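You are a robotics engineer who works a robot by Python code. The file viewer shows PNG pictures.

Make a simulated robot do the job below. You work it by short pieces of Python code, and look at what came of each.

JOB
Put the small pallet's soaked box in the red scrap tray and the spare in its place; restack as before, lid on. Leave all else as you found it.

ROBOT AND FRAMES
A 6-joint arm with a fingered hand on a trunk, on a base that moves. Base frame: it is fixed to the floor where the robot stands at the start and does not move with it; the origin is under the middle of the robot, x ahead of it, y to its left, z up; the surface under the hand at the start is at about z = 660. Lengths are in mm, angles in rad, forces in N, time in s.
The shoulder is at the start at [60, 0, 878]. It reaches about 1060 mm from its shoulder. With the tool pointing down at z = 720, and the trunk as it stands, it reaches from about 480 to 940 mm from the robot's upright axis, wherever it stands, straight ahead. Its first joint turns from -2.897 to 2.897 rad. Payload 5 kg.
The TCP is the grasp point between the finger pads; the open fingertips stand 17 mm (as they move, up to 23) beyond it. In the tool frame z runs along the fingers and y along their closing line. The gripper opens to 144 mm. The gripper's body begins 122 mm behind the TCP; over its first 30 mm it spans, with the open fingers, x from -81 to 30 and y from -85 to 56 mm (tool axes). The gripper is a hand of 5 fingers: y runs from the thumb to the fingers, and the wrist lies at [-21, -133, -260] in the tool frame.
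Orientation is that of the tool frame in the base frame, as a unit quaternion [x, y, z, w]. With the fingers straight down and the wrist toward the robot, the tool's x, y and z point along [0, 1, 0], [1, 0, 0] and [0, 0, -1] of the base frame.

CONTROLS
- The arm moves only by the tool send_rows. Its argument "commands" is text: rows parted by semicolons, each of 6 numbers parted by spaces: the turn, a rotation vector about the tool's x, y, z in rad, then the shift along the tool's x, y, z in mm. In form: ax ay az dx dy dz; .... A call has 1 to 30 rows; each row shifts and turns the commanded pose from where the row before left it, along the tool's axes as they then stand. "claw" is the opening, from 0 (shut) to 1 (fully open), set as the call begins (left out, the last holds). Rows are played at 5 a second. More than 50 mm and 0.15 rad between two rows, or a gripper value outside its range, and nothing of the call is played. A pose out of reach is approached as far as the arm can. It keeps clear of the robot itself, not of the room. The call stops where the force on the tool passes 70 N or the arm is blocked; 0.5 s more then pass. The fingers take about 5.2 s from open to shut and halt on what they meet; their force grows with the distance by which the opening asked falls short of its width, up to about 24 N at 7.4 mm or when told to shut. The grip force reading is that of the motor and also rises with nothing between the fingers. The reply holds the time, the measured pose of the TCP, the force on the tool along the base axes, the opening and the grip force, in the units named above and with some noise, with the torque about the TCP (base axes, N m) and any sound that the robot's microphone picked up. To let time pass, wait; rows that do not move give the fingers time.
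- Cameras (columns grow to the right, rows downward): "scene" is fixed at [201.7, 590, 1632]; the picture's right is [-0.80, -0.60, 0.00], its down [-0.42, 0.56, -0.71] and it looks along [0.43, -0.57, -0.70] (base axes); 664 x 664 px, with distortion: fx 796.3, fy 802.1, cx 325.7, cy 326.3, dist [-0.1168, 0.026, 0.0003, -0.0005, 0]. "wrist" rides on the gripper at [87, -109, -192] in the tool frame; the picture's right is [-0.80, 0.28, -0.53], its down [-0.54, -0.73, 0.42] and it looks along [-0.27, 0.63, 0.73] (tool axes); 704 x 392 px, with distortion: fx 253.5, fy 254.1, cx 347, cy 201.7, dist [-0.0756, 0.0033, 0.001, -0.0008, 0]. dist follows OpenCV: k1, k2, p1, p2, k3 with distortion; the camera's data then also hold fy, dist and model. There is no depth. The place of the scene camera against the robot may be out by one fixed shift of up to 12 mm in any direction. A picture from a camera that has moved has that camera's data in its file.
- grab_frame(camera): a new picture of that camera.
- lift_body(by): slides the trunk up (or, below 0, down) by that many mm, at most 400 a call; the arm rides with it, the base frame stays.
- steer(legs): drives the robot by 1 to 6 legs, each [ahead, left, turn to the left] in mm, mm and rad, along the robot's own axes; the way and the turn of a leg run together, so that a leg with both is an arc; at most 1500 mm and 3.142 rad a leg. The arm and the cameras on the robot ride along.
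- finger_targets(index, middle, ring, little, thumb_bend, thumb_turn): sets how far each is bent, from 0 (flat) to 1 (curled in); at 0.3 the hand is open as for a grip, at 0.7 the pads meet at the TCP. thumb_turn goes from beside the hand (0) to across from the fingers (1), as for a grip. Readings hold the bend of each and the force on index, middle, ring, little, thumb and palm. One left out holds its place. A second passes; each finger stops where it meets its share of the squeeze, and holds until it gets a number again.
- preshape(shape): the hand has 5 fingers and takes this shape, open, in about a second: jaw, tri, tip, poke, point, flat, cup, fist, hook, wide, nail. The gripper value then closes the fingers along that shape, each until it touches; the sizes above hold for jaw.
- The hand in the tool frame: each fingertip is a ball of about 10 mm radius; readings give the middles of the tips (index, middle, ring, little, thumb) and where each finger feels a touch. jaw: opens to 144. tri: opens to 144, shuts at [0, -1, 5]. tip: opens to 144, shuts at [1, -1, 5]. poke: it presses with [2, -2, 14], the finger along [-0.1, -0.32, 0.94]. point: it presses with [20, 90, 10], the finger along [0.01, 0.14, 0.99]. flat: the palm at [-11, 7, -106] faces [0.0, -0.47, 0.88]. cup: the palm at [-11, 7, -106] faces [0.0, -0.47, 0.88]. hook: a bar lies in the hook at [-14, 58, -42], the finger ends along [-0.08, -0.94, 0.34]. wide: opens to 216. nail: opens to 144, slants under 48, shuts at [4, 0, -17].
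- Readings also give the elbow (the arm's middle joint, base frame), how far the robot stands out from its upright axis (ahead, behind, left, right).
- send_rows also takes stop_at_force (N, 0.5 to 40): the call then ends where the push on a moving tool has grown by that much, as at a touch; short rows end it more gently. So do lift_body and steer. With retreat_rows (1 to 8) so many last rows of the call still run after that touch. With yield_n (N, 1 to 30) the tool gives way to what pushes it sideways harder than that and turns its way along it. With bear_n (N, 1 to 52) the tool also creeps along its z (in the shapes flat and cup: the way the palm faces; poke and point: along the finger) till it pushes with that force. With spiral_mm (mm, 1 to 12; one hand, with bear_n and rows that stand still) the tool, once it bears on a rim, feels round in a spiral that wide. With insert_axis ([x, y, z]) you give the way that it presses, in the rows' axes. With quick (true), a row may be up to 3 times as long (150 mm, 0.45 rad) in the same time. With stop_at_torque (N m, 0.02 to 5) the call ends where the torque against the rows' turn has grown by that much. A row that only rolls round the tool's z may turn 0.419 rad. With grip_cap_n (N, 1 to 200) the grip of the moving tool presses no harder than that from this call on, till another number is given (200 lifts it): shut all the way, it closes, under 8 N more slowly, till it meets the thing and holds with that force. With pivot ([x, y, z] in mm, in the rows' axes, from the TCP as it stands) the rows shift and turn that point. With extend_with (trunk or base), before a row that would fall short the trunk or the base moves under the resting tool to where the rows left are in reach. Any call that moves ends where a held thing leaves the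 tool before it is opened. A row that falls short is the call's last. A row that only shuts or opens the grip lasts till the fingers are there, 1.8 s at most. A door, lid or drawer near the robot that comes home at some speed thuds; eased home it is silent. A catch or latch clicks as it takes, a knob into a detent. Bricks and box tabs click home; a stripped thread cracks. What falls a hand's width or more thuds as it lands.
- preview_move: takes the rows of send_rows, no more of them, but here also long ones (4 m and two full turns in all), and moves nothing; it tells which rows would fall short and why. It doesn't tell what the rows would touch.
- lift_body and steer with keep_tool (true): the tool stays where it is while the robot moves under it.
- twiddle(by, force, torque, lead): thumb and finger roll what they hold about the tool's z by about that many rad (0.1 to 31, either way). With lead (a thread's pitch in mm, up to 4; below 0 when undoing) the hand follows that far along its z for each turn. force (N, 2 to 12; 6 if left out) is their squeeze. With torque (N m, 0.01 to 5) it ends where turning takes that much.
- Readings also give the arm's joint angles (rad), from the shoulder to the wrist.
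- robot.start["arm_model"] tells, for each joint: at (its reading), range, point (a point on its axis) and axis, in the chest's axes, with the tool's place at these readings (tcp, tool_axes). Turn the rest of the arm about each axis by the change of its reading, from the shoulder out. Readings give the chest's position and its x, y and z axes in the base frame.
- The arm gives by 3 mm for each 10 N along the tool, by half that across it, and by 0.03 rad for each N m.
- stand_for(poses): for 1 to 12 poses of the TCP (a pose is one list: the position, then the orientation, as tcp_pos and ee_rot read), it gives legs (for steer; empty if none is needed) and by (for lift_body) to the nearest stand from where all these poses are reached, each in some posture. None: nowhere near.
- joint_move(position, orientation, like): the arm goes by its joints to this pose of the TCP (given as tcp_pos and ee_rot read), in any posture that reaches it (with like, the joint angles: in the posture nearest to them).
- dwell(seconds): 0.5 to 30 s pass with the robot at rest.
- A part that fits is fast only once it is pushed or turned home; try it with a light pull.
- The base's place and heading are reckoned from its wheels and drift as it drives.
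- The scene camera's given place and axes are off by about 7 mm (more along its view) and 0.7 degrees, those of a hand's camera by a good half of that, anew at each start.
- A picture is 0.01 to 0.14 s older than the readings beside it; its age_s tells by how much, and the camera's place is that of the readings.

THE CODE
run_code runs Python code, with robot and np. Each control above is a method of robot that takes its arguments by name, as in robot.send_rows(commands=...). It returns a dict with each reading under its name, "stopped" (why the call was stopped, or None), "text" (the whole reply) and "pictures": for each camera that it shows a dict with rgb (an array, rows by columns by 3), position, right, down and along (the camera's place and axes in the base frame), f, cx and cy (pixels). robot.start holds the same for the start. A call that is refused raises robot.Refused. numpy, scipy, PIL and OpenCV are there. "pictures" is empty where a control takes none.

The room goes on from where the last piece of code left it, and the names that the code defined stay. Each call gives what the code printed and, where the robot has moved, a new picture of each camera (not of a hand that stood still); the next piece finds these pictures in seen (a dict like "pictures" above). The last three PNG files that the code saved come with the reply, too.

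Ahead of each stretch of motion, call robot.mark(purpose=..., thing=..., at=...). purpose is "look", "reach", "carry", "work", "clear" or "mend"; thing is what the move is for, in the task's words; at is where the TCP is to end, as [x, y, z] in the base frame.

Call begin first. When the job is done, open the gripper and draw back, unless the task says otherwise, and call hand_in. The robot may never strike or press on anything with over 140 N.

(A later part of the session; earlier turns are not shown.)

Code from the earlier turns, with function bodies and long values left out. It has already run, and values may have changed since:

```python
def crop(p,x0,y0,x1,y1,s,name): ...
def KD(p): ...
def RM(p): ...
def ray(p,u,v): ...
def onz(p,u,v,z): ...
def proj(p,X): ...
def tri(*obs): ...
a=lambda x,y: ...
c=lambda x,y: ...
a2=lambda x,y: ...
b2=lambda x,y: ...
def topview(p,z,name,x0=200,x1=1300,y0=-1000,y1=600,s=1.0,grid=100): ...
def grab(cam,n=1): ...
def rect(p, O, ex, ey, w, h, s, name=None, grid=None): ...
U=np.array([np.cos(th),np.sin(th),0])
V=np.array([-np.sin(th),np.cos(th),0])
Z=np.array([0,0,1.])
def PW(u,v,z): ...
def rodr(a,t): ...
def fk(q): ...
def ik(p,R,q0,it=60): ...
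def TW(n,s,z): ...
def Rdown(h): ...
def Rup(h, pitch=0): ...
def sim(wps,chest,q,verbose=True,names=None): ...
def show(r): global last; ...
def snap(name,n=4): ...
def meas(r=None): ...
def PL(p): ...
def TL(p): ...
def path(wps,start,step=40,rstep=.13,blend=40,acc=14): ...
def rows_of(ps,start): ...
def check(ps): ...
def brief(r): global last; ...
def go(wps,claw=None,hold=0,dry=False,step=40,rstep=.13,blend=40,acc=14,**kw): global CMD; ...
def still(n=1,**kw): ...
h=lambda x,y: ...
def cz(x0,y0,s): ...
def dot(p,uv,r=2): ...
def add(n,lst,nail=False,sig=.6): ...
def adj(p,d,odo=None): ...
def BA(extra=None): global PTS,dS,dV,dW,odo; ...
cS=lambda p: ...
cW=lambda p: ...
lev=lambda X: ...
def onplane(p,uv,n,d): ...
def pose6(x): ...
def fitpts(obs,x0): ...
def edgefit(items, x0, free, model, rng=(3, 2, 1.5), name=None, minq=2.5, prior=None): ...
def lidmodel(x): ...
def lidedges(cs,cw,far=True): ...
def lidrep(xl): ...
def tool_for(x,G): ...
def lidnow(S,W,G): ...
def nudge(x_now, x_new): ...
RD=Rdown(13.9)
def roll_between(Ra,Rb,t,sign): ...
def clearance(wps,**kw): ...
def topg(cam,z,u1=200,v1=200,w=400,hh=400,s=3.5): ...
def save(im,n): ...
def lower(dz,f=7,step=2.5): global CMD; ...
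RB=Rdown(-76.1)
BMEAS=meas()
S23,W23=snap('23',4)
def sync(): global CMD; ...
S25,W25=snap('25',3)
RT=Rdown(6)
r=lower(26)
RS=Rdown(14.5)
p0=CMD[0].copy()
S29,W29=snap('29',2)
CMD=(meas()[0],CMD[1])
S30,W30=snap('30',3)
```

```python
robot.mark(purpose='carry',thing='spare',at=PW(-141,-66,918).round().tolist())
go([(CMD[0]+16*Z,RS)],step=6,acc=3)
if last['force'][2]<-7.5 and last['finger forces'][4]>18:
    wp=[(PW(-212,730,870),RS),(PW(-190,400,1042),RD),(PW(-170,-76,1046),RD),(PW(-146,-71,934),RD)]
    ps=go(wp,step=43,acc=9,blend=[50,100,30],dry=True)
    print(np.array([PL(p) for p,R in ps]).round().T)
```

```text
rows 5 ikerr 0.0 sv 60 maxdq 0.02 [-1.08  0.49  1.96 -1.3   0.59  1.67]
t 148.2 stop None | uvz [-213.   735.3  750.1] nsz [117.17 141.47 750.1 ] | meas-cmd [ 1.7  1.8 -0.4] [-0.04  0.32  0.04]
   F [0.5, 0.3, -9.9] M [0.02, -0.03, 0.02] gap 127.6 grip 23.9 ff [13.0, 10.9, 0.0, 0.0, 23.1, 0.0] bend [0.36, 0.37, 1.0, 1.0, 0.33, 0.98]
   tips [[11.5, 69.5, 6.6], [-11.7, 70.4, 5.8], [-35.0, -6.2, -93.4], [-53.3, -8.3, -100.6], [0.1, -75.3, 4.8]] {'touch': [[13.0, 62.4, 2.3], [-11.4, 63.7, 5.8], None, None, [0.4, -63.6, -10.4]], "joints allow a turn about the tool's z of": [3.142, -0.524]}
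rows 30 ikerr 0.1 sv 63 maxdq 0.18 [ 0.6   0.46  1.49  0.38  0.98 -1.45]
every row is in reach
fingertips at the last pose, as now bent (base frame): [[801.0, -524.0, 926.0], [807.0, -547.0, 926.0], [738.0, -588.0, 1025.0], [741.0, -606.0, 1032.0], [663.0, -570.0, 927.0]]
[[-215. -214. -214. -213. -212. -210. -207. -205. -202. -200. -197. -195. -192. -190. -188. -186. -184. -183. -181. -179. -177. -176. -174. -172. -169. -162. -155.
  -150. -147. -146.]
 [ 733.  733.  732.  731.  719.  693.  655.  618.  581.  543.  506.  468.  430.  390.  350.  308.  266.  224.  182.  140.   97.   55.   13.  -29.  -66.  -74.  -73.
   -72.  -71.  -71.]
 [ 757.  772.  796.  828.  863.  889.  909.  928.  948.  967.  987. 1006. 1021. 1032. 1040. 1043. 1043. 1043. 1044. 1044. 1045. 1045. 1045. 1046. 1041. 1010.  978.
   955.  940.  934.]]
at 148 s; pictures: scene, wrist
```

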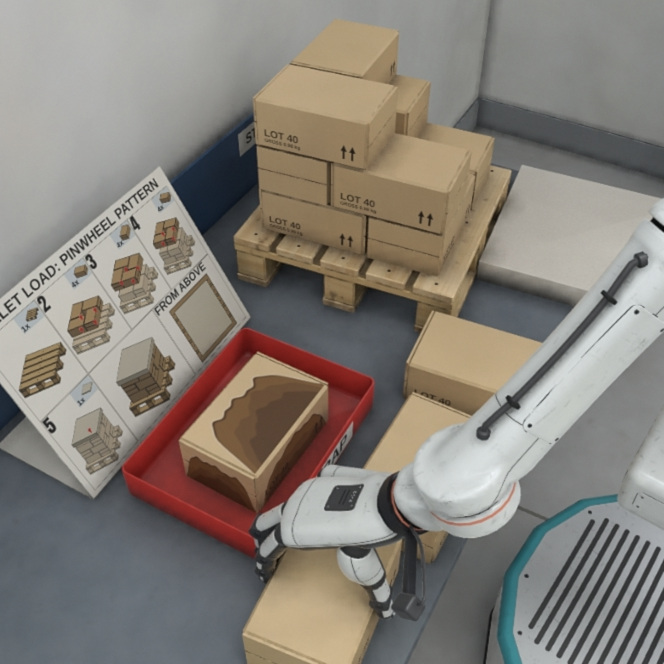

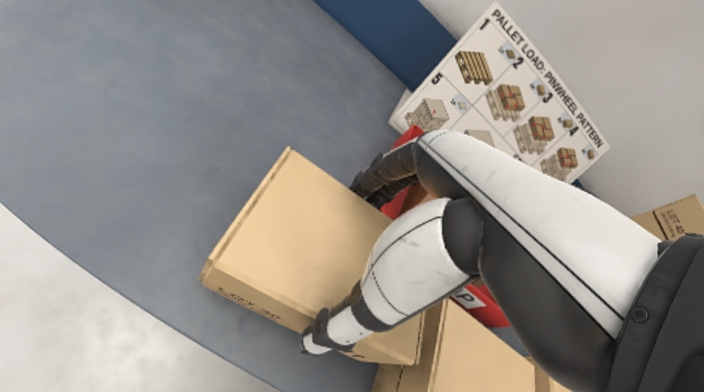

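```python
CMD=(meas()[0],CMD[1])
wp=[(PW(-212,730,865),RS),(PW(-190,400,1042),RD),(PW(-168,-82,1052),RD),(PW(-145,-73,932),RD)]
go(wp,step=44,acc=9,blend=[50,100,35])
S31,W31=snap('31',3)
save(topg(cW(W31),last['tcp_pos'][2]+12,u1=100,hh=340),'a.png')
crop(S31,330,20,560,250,5,'b.png')
```

```text
rows 30 ikerr 0.1 sv 63 maxdq 0.19 [ 0.6   0.47  1.48  0.39  0.98 -1.45]
t 155.2 stop None | uvz [-145.06  -72.06  929.6 ] nsz [ 262.18 -655.67  929.6 ] | meas-cmd [-0.06  0.94 -2.4 ] [-0.13  0.39 -0.09]
   F [-0.1, 0.3, -10.0] M [-0.02, -0.02, 0.02] gap 127.7 grip 24.5 ff [13.8, 10.5, 0.0, 0.0, 23.3, 0.1] bend [0.37, 0.37, 1.0, 1.0, 0.32, 0.98]
   tips [[13.8, 69.9, 6.5], [-11.7, 70.4, 5.8], [-35.4, -6.3, -92.9], [-53.3, -8.3, -100.6], [0.0, -76.3, 5.5]] {'touch': [[13.2, 63.3, 2.8], [-11.8, 63.0, 5.5], None, None, [0.9, -64.4, -9.7]], "joints allow a turn about the tool's z of": [0.524, -1.222]}
at 155 s; pictures: scene, wrist, a.png, b.png
```

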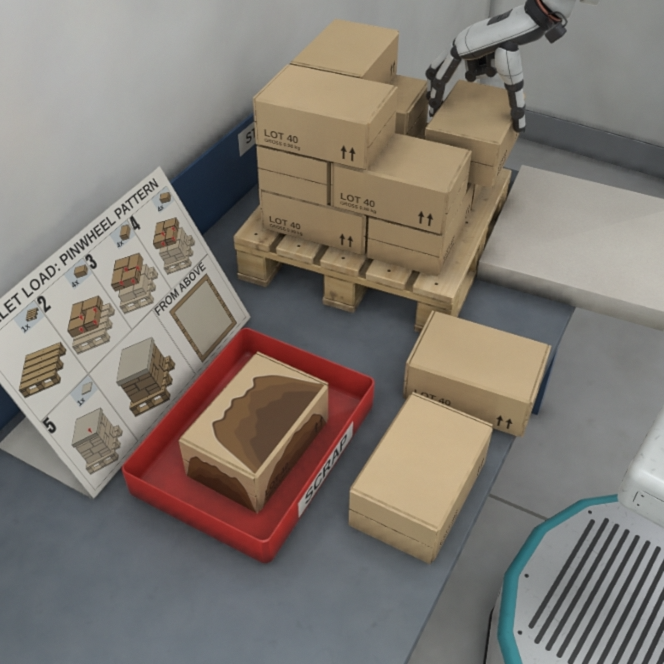

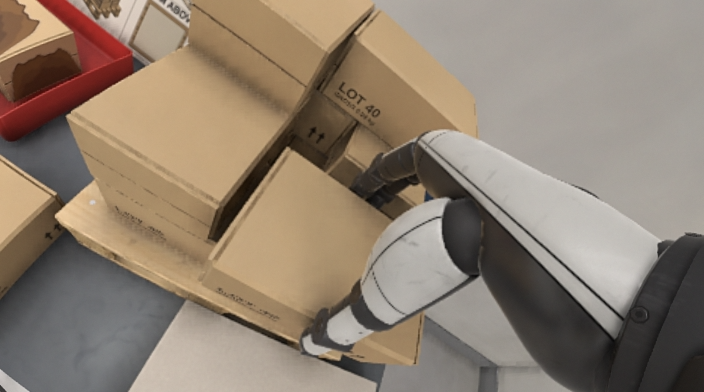

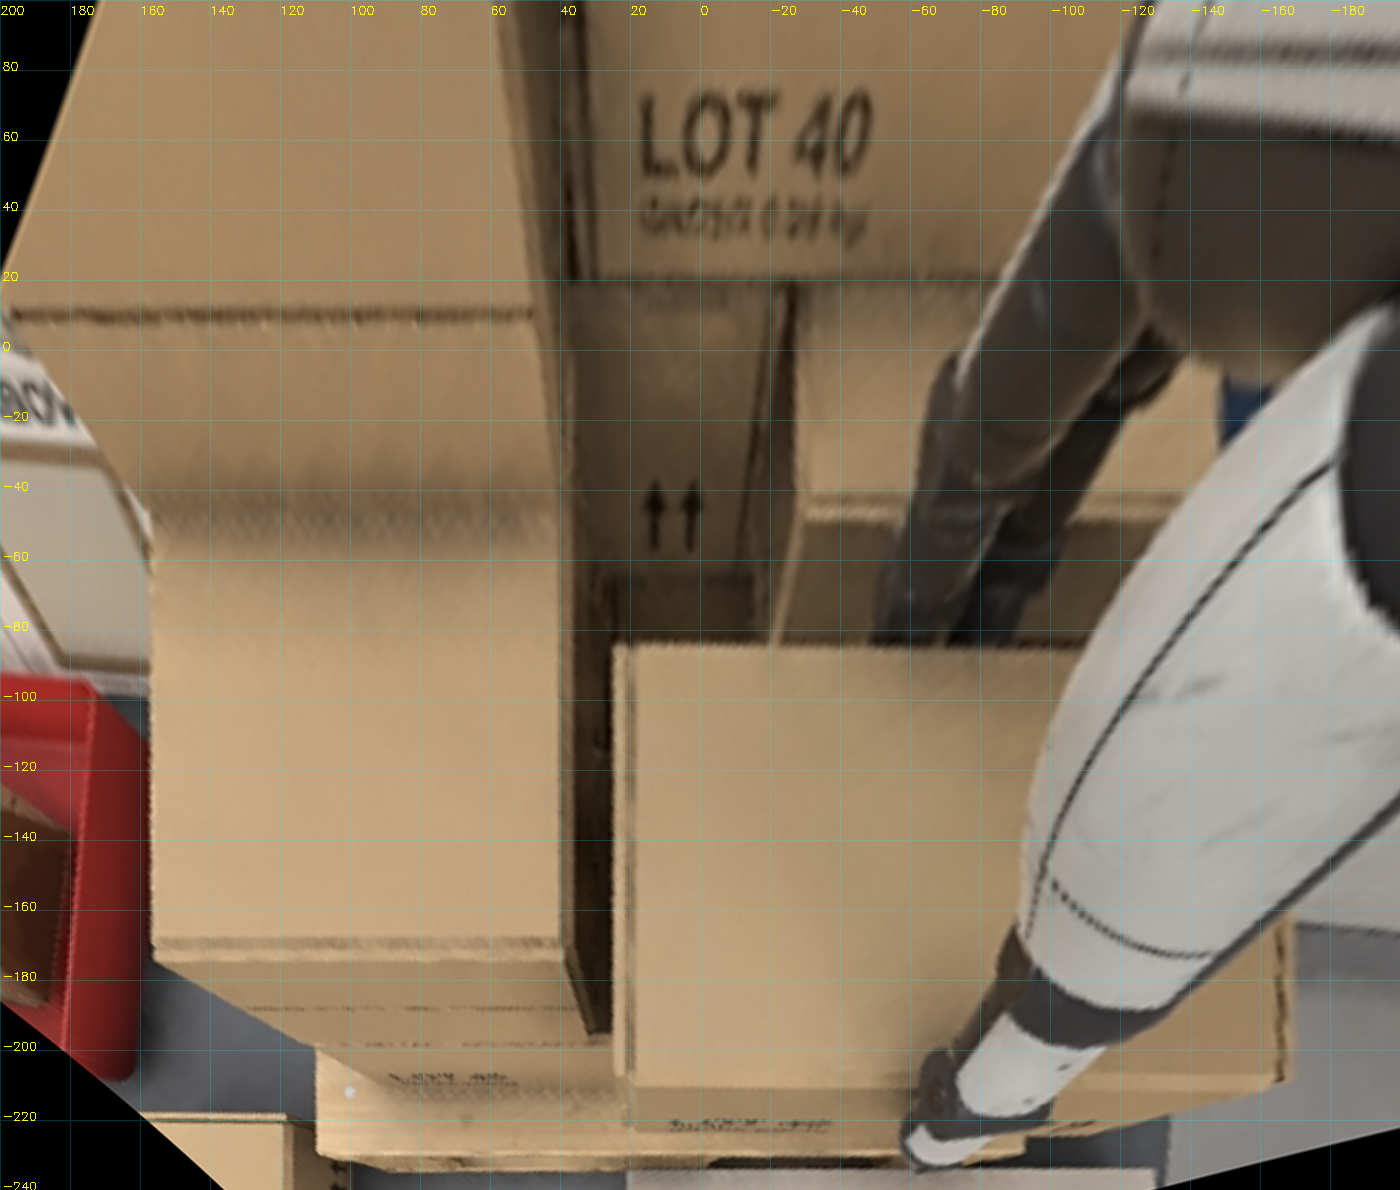

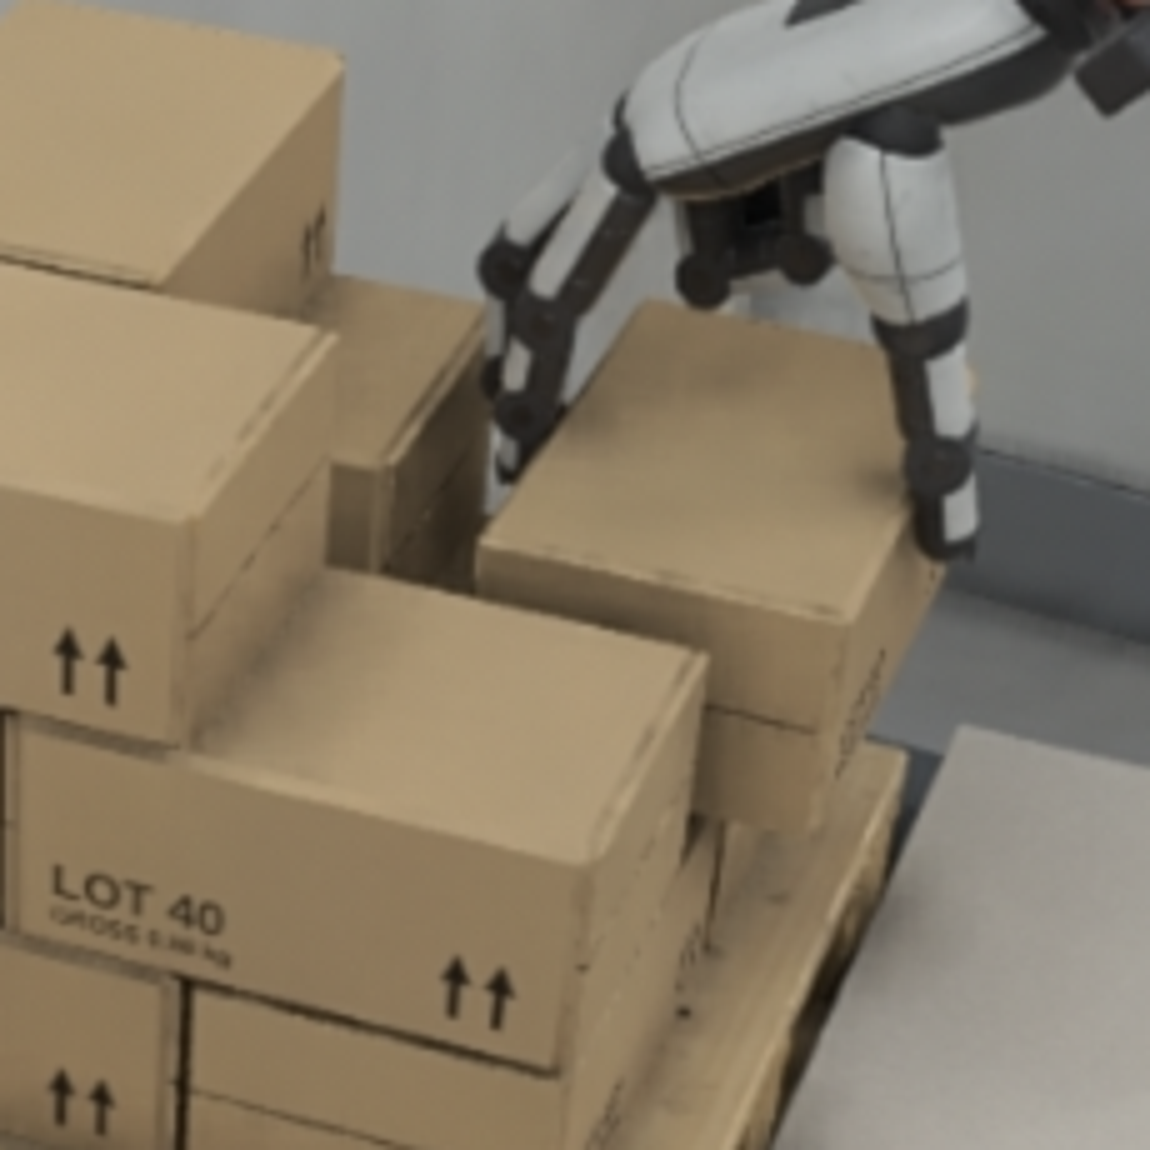

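```python
def setdown(p_mid,z_end,R=None,f=7,step=2.5):
    global CMD
    R=CMD[1] if R is None else R
    pe=np.array(p_mid,float);pe[2]=z_end
    r=go([(p_mid,R),(pe,R)],step=step,acc=3,blend=3,rstep=.02,stop_at_force=f)
    CMD=(meas()[0],R);return r
CMD=(meas()[0],RD)
r=setdown(PW(-141.5,-65.5,923),908)
assert r['stopped'] and last['tcp_pos'][2]<920
robot.mark(purpose='reach',thing='spare',at=PW(-142,1,920).round().tolist())
still(2,claw=1)
CMD=(meas()[0],RD)
go([(PW(-142.3,-50,920.5),RD),(PW(-142.3,0,920.5),RD)],step=16,acc=7)
assert max(last['finger forces'])<3 and not last['stopped']
still(3,claw=0)
S32,W32=snap('32',3)
save(topg(cW(W32),930,u1=100,hh=340),'a.png')
```

```text
rows 11 ikerr 0.1 sv 94 maxdq 0.02 [ 0.58  0.47  1.54  0.43  0.91 -1.46]
t 157.5 stop stopped in row 9: the force on the tool changed by as much as was asked; the commanded pose now lies on the row's line, as far along as the tool got | uvz [-143.13  -68.01  920.8 ] nsz [ 263.72 -651.45  920.8 ] | meas-cmd [-1.63 -2.51 12.8 ] [-0.25  0.05 -0.09]
   F [-1.4, -0.8, -7.4] M [-0.03, -0.08, 0.01] gap 127.7 grip 24.4 ff [13.8, 10.4, 0.1, 0.0, 23.9, 0.1] bend [0.37, 0.37, 1.0, 1.0, 0.32, 0.98]
   tips [[12.1, 69.0, 6.0], [-11.7, 69.2, 6.1], [-35.4, -6.3, -92.9], [-53.3, -8.3, -100.6], [0.0, -76.3, 5.5]] {'touch': [[12.2, 62.2, 3.4], [-12.1, 61.8, 5.5], None, None, [0.8, -65.3, -10.1]], "joints allow a turn about the tool's z of": [0.524, -1.222], 'stopped in row 9': "the force on the tool changed by as much as was asked; the commanded pose now lies on the row's line, as far along as the tool got"}
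Traceback (most recent call last):
  File "code45", line 10, in <module>
    assert r['stopped'] and last['tcp_pos'][2]<920
           ^^^^^^^^^^^^^^^^^^^^^^^^^^^^^^^^^^^^^^^
AssertionError
at 158 s; pictures: scene, wrist
```

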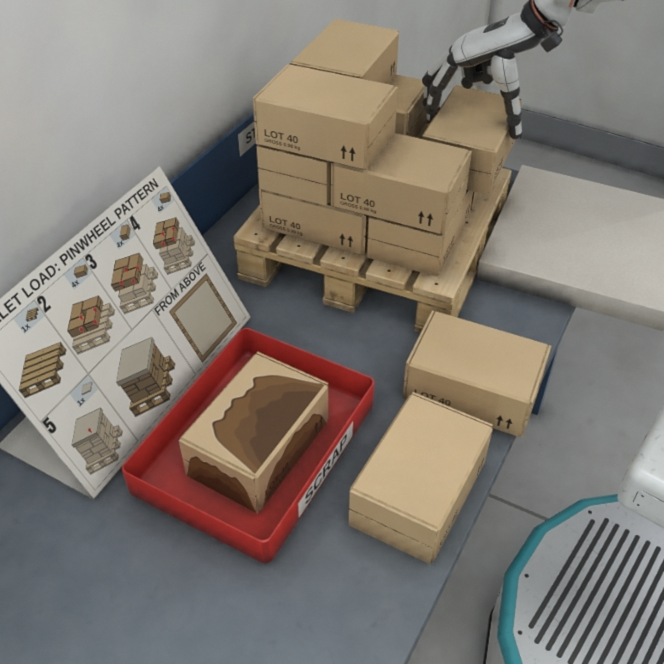

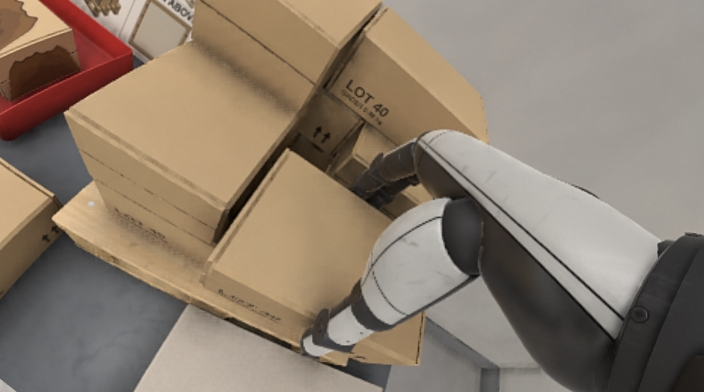

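```python
go([(CMD[0]+1.5*U+1.5*V-2.8*Z,RD)],step=1.5,hold=2)
S32,W32=snap('32',2)
save(topg(cW(W32),930,u1=20,hh=260),'a.png')
```

```text
rows 5 ikerr 0.0 sv 95 maxdq 0.01 [ 0.58  0.46  1.52  0.41  0.93 -1.45]
t 158.6 stop None | uvz [-142.5   -67.55  919.4 ] nsz [ 264.3  -650.93  919.4 ] | meas-cmd [-0.87 -1.04  1.4 ] [-0.16 -0.02 -0.09]
   F [-3.7, -1.2, -2.1] M [0.0, -0.08, -0.08] gap 127.6 grip 23.9 ff [12.6, 9.6, 0.0, 0.0, 25.5, 0.1] bend [0.37, 0.37, 1.0, 1.0, 0.32, 0.98]
   tips [[12.1, 69.0, 6.0], [-11.7, 69.2, 6.1], [-35.4, -6.3, -92.9], [-53.3, -8.3, -100.6], [-0.7, -77.3, 3.9]] {'mean force': [-3.48, -1.65, -2.06], 'touch': [[12.6, 61.0, 3.0], [-11.7, 61.0, 5.5], None, None, [-0.1, -66.4, -9.5]], "joints allow a turn about the tool's z of": [0.524, -1.222]}
at 159 s; pictures: scene, wrist, a.png
```

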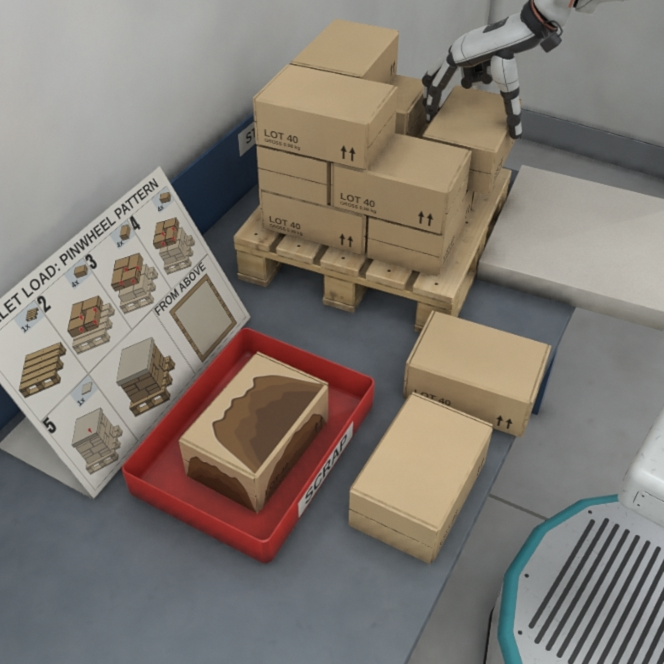

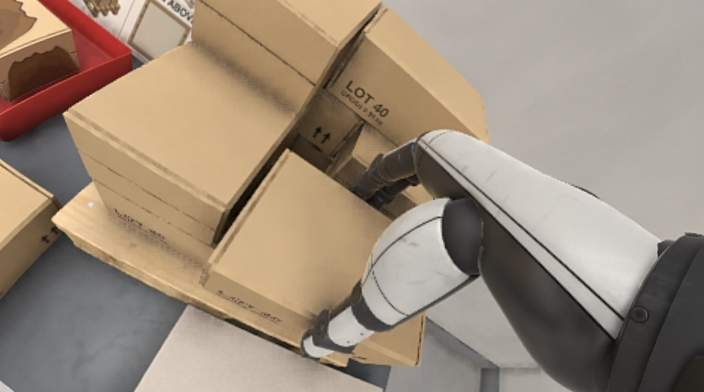

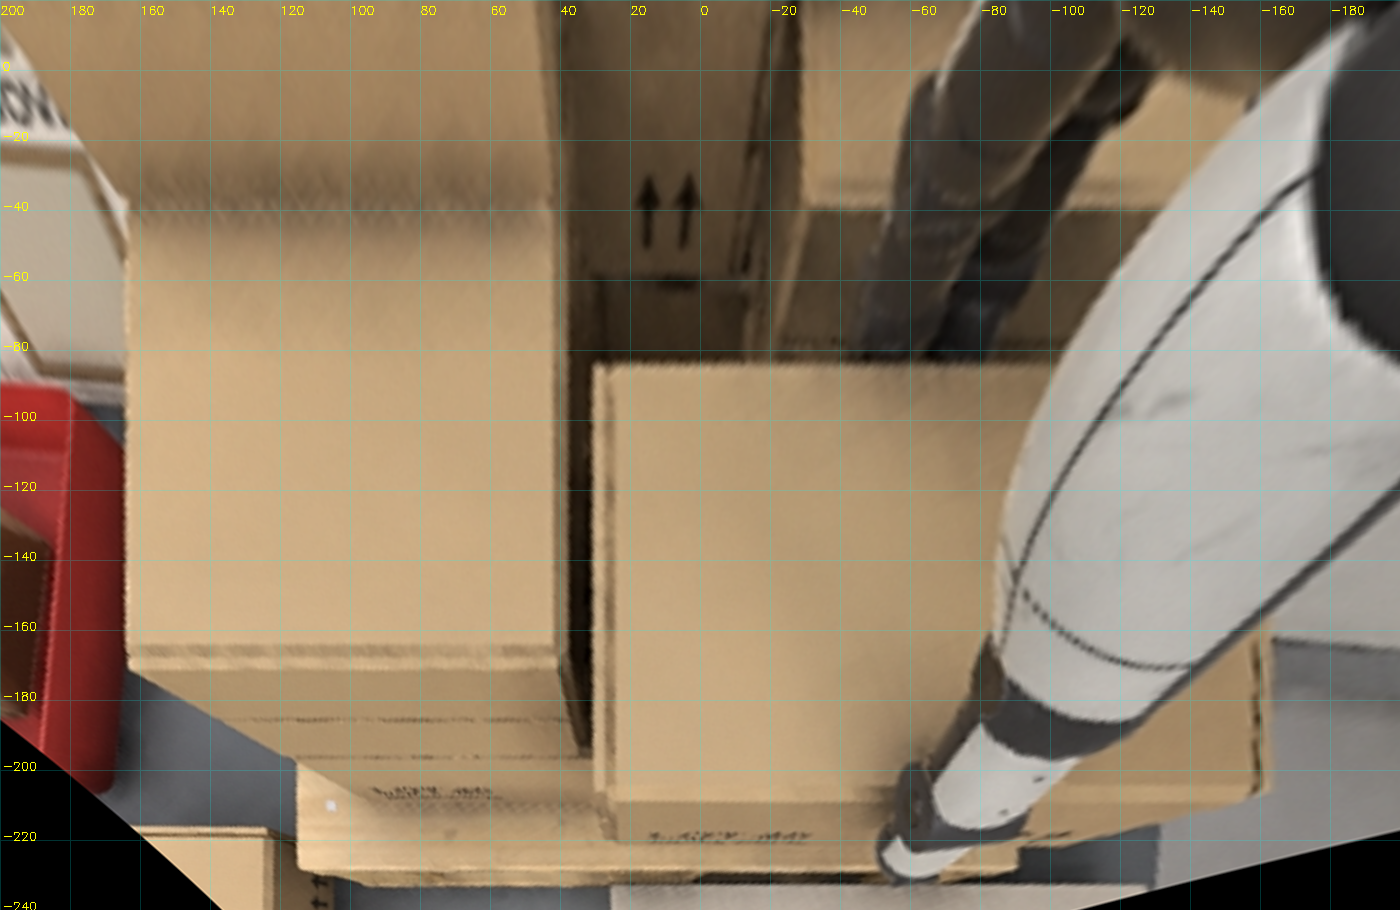

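```python
robot.mark(purpose='reach',thing='spare',at=PW(-145,-1,921).round().tolist())
go([(CMD[0]-2.5*U+1.5*Z,RD)],claw=1,hold=2)
CMD=(meas()[0],RD)
go([(PW(-145.5,-50,921),RD),(PW(-145.5,-1,921),RD)],step=16,acc=7)
assert max(last['finger forces'])<3 and not last['stopped']
still(3,claw=0)
S33,W33=snap('33',3)
save(topg(cW(W33),930,u1=20,hh=260),'a.png')
```

```text
rows 3 ikerr 0.0 sv 95 maxdq 0.01 [ 0.59  0.46  1.52  0.41  0.94 -1.45]
t 159.7 stop None | uvz [-143.74  -66.31  917.7 ] nsz [ 262.95 -649.82  917.7 ] | meas-cmd [ 0.39  0.2  -1.8 ] [-0.09  0.07 -0.09]
   F [-0.2, -0.3, 1.1] M [0.01, -0.03, -0.03] gap 142.1 grip 0.1 ff [1.0, 0.0, 0.1, 0.0, 0.0, 0.1] bend [0.31, 0.29, 1.0, 1.0, 0.3, 0.98]
   tips [[12.2, 79.0, 5.2], [-12.0, 83.6, 6.3], [-35.2, -7.9, -88.5], [-53.4, -10.2, -95.9], [-0.7, -82.2, 3.4]] {'mean force': [1.28, -0.49, 0.9], 'touch': [[13.3, 64.0, -12.3], None, None, None, None], "joints allow a turn about the tool's z of": [0.524, -1.222]}
rows 7 ikerr 0.1 sv 92 maxdq 0.04 [ 0.51  0.33  1.7   0.45  0.84 -1.39]
t 161.7 stop None | uvz [-145.23    0.09  920.9 ] nsz [ 255.1  -583.86  920.9 ] | meas-cmd [ 0.27  1.09 -0.1 ] [-0.16 -0.02 -0.09]
   F [0.1, -0.3, 0.5] M [0.02, 0.03, 0.0] gap 140.1 grip 0.0 ff [0.2, 0.1, 0.0, 0.1, 0.0, 0.0] bend [0.3, 0.3, 0.95, 0.96, 0.26, 0.97]
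   tips [[12.6, 81.9, 6.0], [-12.0, 83.6, 6.3], [-35.0, -10.2, -78.4], [-50.4, -12.1, -89.0], [-0.6, -83.2, 2.8]] {"joints allow a turn about the tool's z of": [0.349, -1.396]}
t 164.1 stop None | uvz [-144.82   -0.32  921.1 ] nsz [ 255.55 -584.23  921.1 ] | meas-cmd [0.68 0.68 0.1 ] [-0.18  0.14 -0.09]
   F [-1.7, -0.3, 1.6] M [-0.03, 0.04, -0.02] gap 129.5 grip 24.2 ff [11.7, 9.8, 0.1, 0.0, 23.2, 0.0] bend [0.36, 0.36, 1.0, 1.0, 0.32, 0.98]
   tips [[13.6, 71.1, 5.9], [-12.2, 71.0, 6.6], [-34.7, -6.8, -93.3], [-51.8, -6.9, -100.6], [-0.7, -74.8, 5.2]] {'mean force': [0.04, 0.25, 0.73], 'touch': [[13.1, 64.2, 1.7], [-11.5, 64.7, 5.5], None, None, [0.9, -63.2, -9.0]], "joints allow a turn about the tool's z of": [0.349, -1.396]}
at 164 s; pictures: scene, wrist, a.png
```

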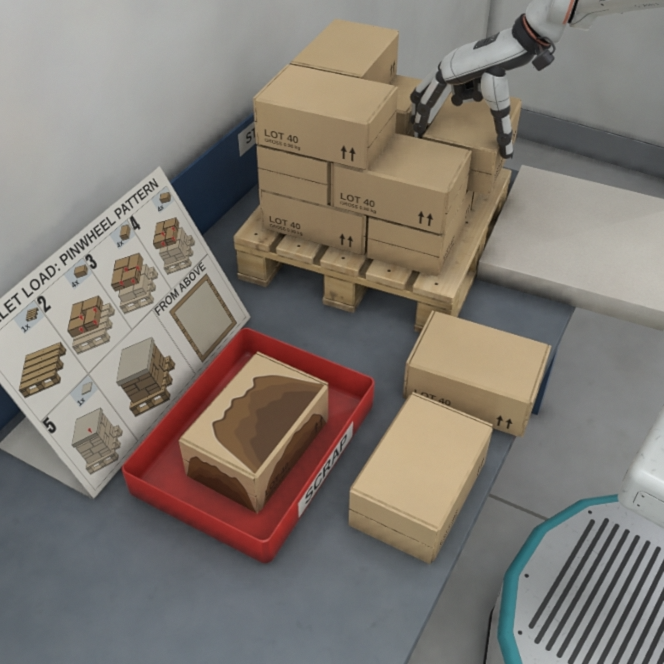

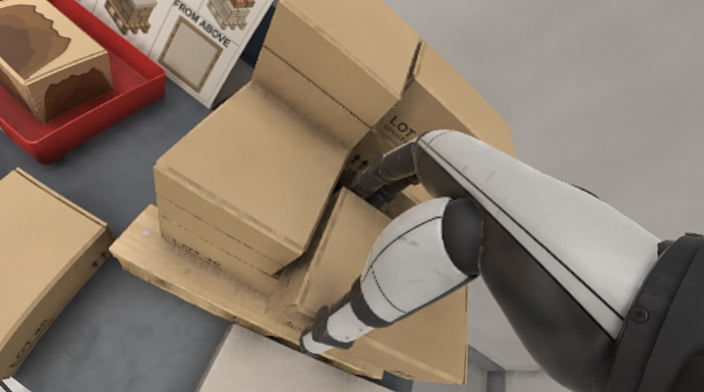

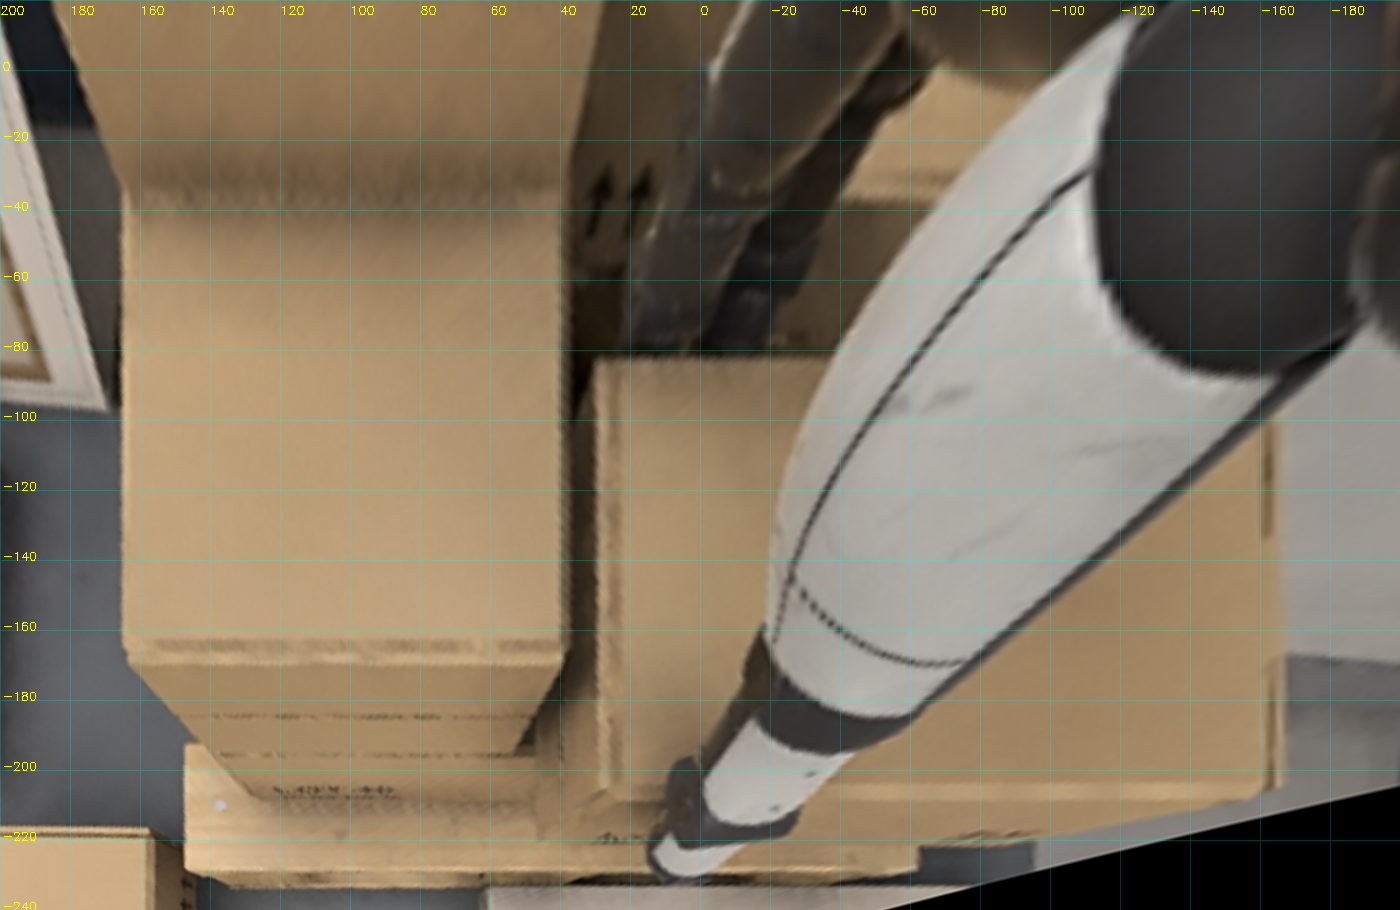

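```python
robot.mark(purpose='work',thing='spare',at=PW(-105.5,5,921).round().tolist())
go([(CMD[0]+39.6*U+5.3*V+1.0*Z,Rdown(14.3))],step=7,acc=2.5,hold=1)
S34,W34=snap('34',3)
save(np.vstack([topg(cW(W25),930,u1=-10,hh=190),topg(cW(W34),930,u1=-10,hh=190)]),'a.png')
crop(S34,330,20,560,250,5,'b.png')
```

```text
rows 10 ikerr 0.0 sv 91 maxdq 0.02 [ 0.45  0.4   1.6   0.41  0.84 -1.3 ]
t 166.3 stop None | uvz [-106.97    3.19  921.9 ] nsz [ 292.89 -577.11  921.9 ] | meas-cmd [-1.07 -1.11 -0.1 ] [-0.09  0.07 -0.65]
   F [-4.5, -1.7, 0.4] M [0.06, -0.14, -0.31] gap 128.5 grip 24.4 ff [11.0, 9.6, 0.0, 0.1, 24.7, 0.1] bend [0.36, 0.37, 1.0, 1.0, 0.32, 0.98]
   tips [[11.9, 70.1, 5.4], [-12.5, 70.0, 6.1], [-36.9, -5.4, -93.3], [-53.4, -6.7, -101.1], [0.0, -76.4, 5.7]] {'touch': [[11.8, 62.7, 1.7], [-13.1, 62.9, 5.9], None, None, [1.0, -64.5, -9.6]], "joints allow a turn about the tool's z of": [0.349, -1.396]}
at 166 s; pictures: scene, wrist, a.png, b.png
```

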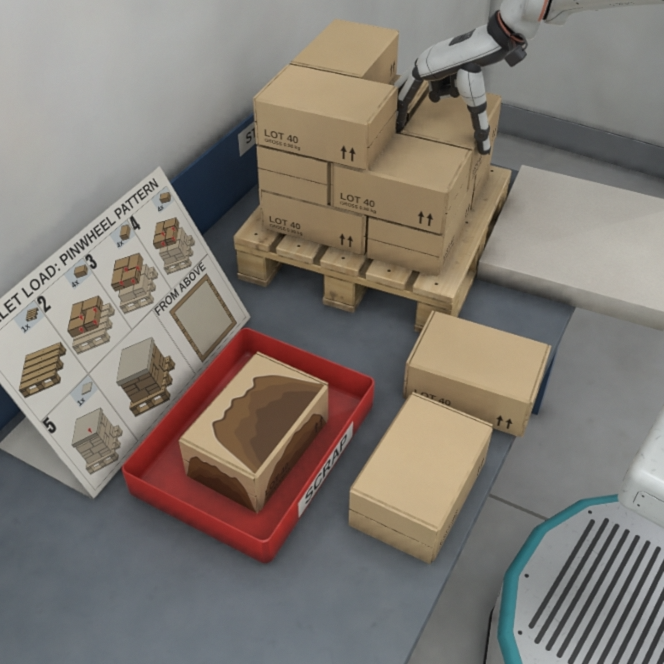

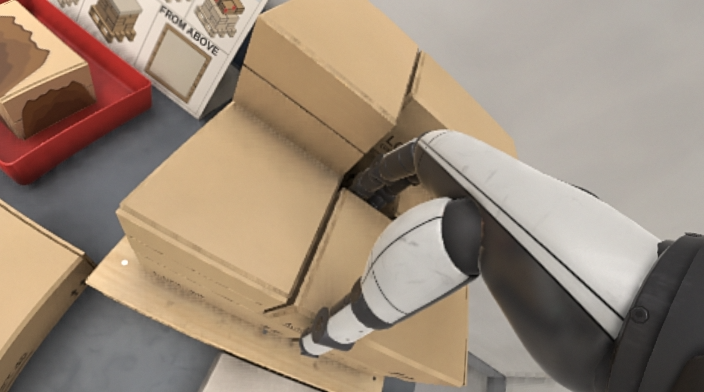

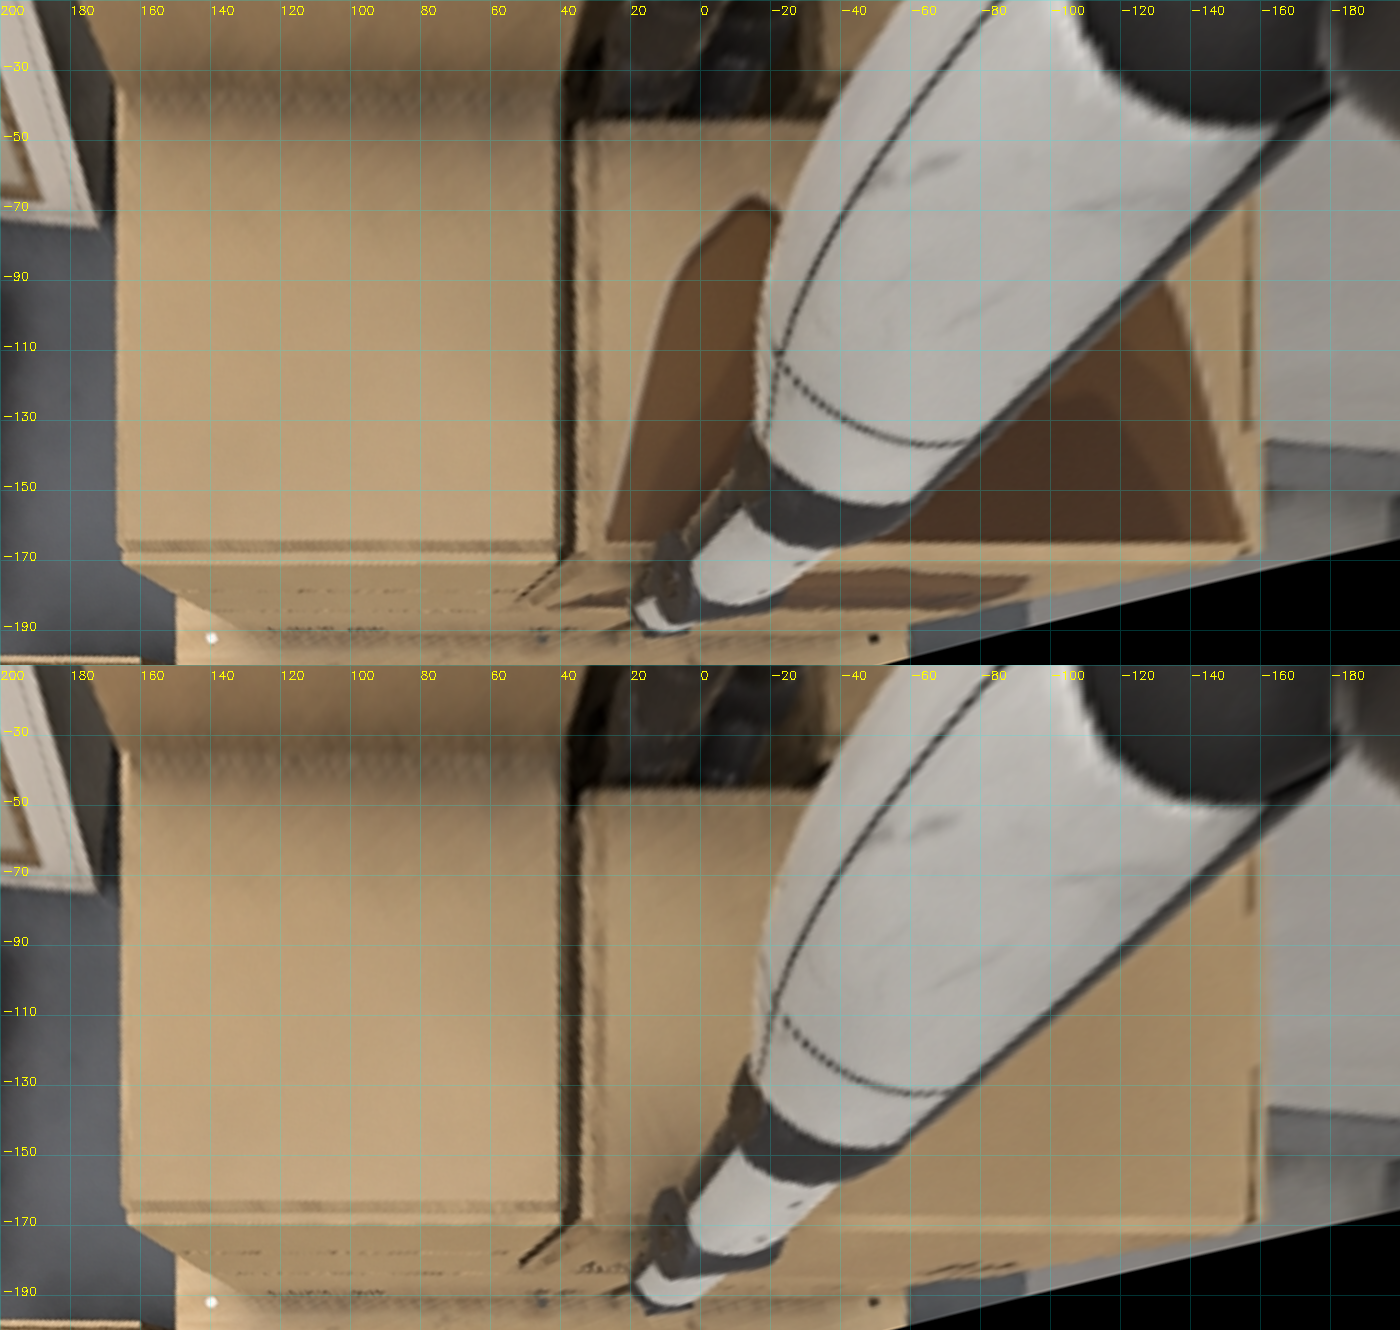

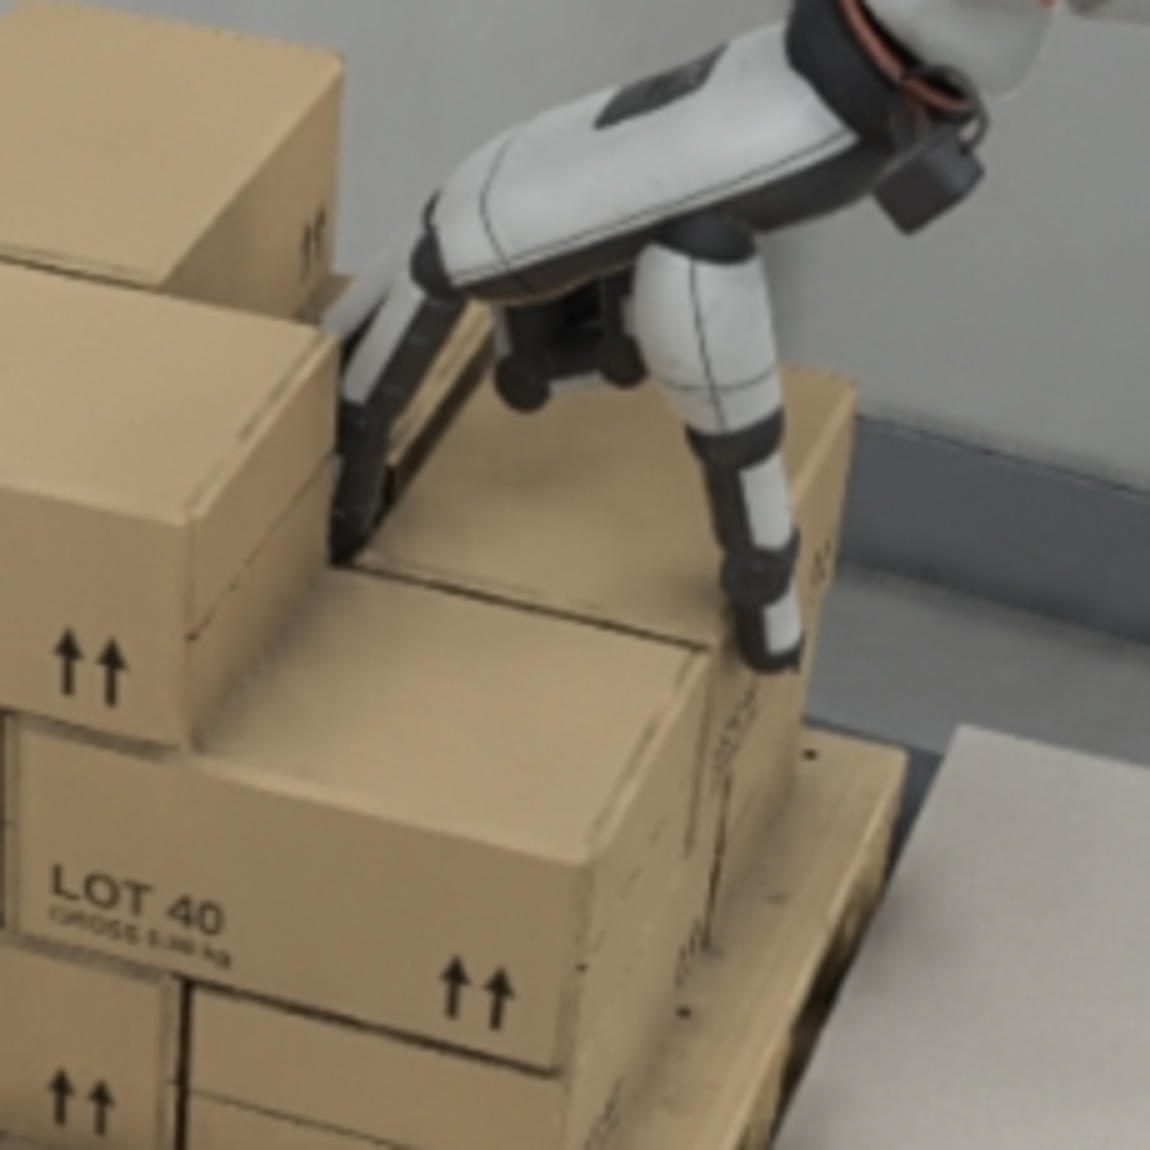

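```python
go([(CMD[0]+3.0*U+.8*V,CMD[1])],step=1.5,hold=1)
robot.mark(purpose='clear',thing='spare',at=PW(-107,3,965).round().tolist())
go([(CMD[0]-1.5*U-1.5*V,RD)],claw=1,hold=2)
CMD=(meas()[0],RD)
robot.mark(purpose='reach',thing='near right top box',at=BMEAS[0].round().tolist())
pB=PL(BMEAS[0]);print(pB)
wp=[(PW(-106,2,965),RD),(PW(-168,8,1000),Rdown(8)),(PW(-265,190,1000),Rdown(-42)),(PW(pB[0],pB[1]-2,830),RB),(PW(pB[0],pB[1]-2,772),RB)]
go(wp,step=45,acc=12,blend=[15,35,80,30])
S35,W35=snap('35',3)
save(np.vstack([topg(cS(S23),930,u1=-10,hh=190),topg(cS(S35),930,u1=-10,hh=190)]),'a.png')
save(topg(cW(W35),745,u1=-140,v1=440,w=300,hh=280),'b.png')
```

```text
rows 4 ikerr 0.0 sv 91 maxdq 0.02 [ 0.45  0.41  1.59  0.4   0.84 -1.3 ]
t 167.2 stop None | uvz [-104.89    5.77  921.6 ] nsz [ 294.71 -574.35  921.6 ] | meas-cmd [-1.99  0.67 -0.4 ] [-0.09  0.07 -0.65]
   F [-4.0, -2.2, -0.6] M [0.01, -0.13, -0.26] gap 128.5 grip 23.9 ff [11.0, 9.7, 0.1, 0.0, 24.6, 0.0] bend [0.36, 0.37, 1.0, 1.0, 0.32, 0.98]
   tips [[11.9, 70.1, 5.4], [-12.5, 70.0, 6.1], [-36.9, -5.4, -93.3], [-53.4, -6.7, -101.1], [0.0, -76.4, 5.7]] {'touch': [[12.2, 63.4, 1.6], [-12.6, 63.4, 6.0], None, None, [0.7, -64.5, -9.6]], "joints allow a turn about the tool's z of": [0.349, -1.396]}
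rows 3 ikerr 0.0 sv 91 maxdq 0.01 [ 0.45  0.41  1.59  0.4   0.83 -1.29]
t 168.3 stop None | uvz [-104.76    3.36  919.7 ] nsz [ 295.07 -576.73  919.7 ] | meas-cmd [-0.36 -0.24 -2.3 ] [-0.11  0.23 -0.25]
   F [0.1, -0.2, -0.2] M [-0.02, 0.02, -0.02] gap 138.0 grip 0.1 ff [0.1, 0.0, 0.0, 0.0, 0.0, 0.1] bend [0.31, 0.3, 1.0, 1.0, 0.33, 0.97]
   tips [[11.8, 78.7, 5.4], [-12.1, 81.2, 6.8], [-35.9, -7.3, -87.8], [-53.0, -9.0, -95.6], [0.6, -81.8, 3.0]] {'mean force': [-0.22, 0.18, 0.03], "joints allow a turn about the tool's z of": [0.349, -1.396]}
[-277.65  292.98  735.2 ]
rows 19 ikerr 0.2 sv 69 maxdq 0.36 [-0.46  0.22  2.3  -1.11  1.12  2.07]
t 173.3 stop None | uvz [-276.02  292.06  774.8 ] nsz [  96.92 -305.77  774.8 ] | meas-cmd [1.63 1.08 2.8 ] [-0.13  0.1  -0.12]
   F [0.1, -0.4, 0.5] M [-0.03, 0.05, 0.0] gap 138.4 grip 0.1 ff [0.1, 0.0, 0.1, 0.1, 0.0, 0.1] bend [0.3, 0.3, 0.95, 0.96, 0.33, 0.97]
   tips [[12.6, 80.4, 5.6], [-12.1, 81.2, 6.8], [-34.4, -10.4, -77.7], [-50.9, -11.9, -88.0], [-0.8, -83.0, 3.4]] {"joints allow a turn about the tool's z of": [2.269, -0.698]}
at 173 s; pictures: scene, wrist, a.png, b.png
```

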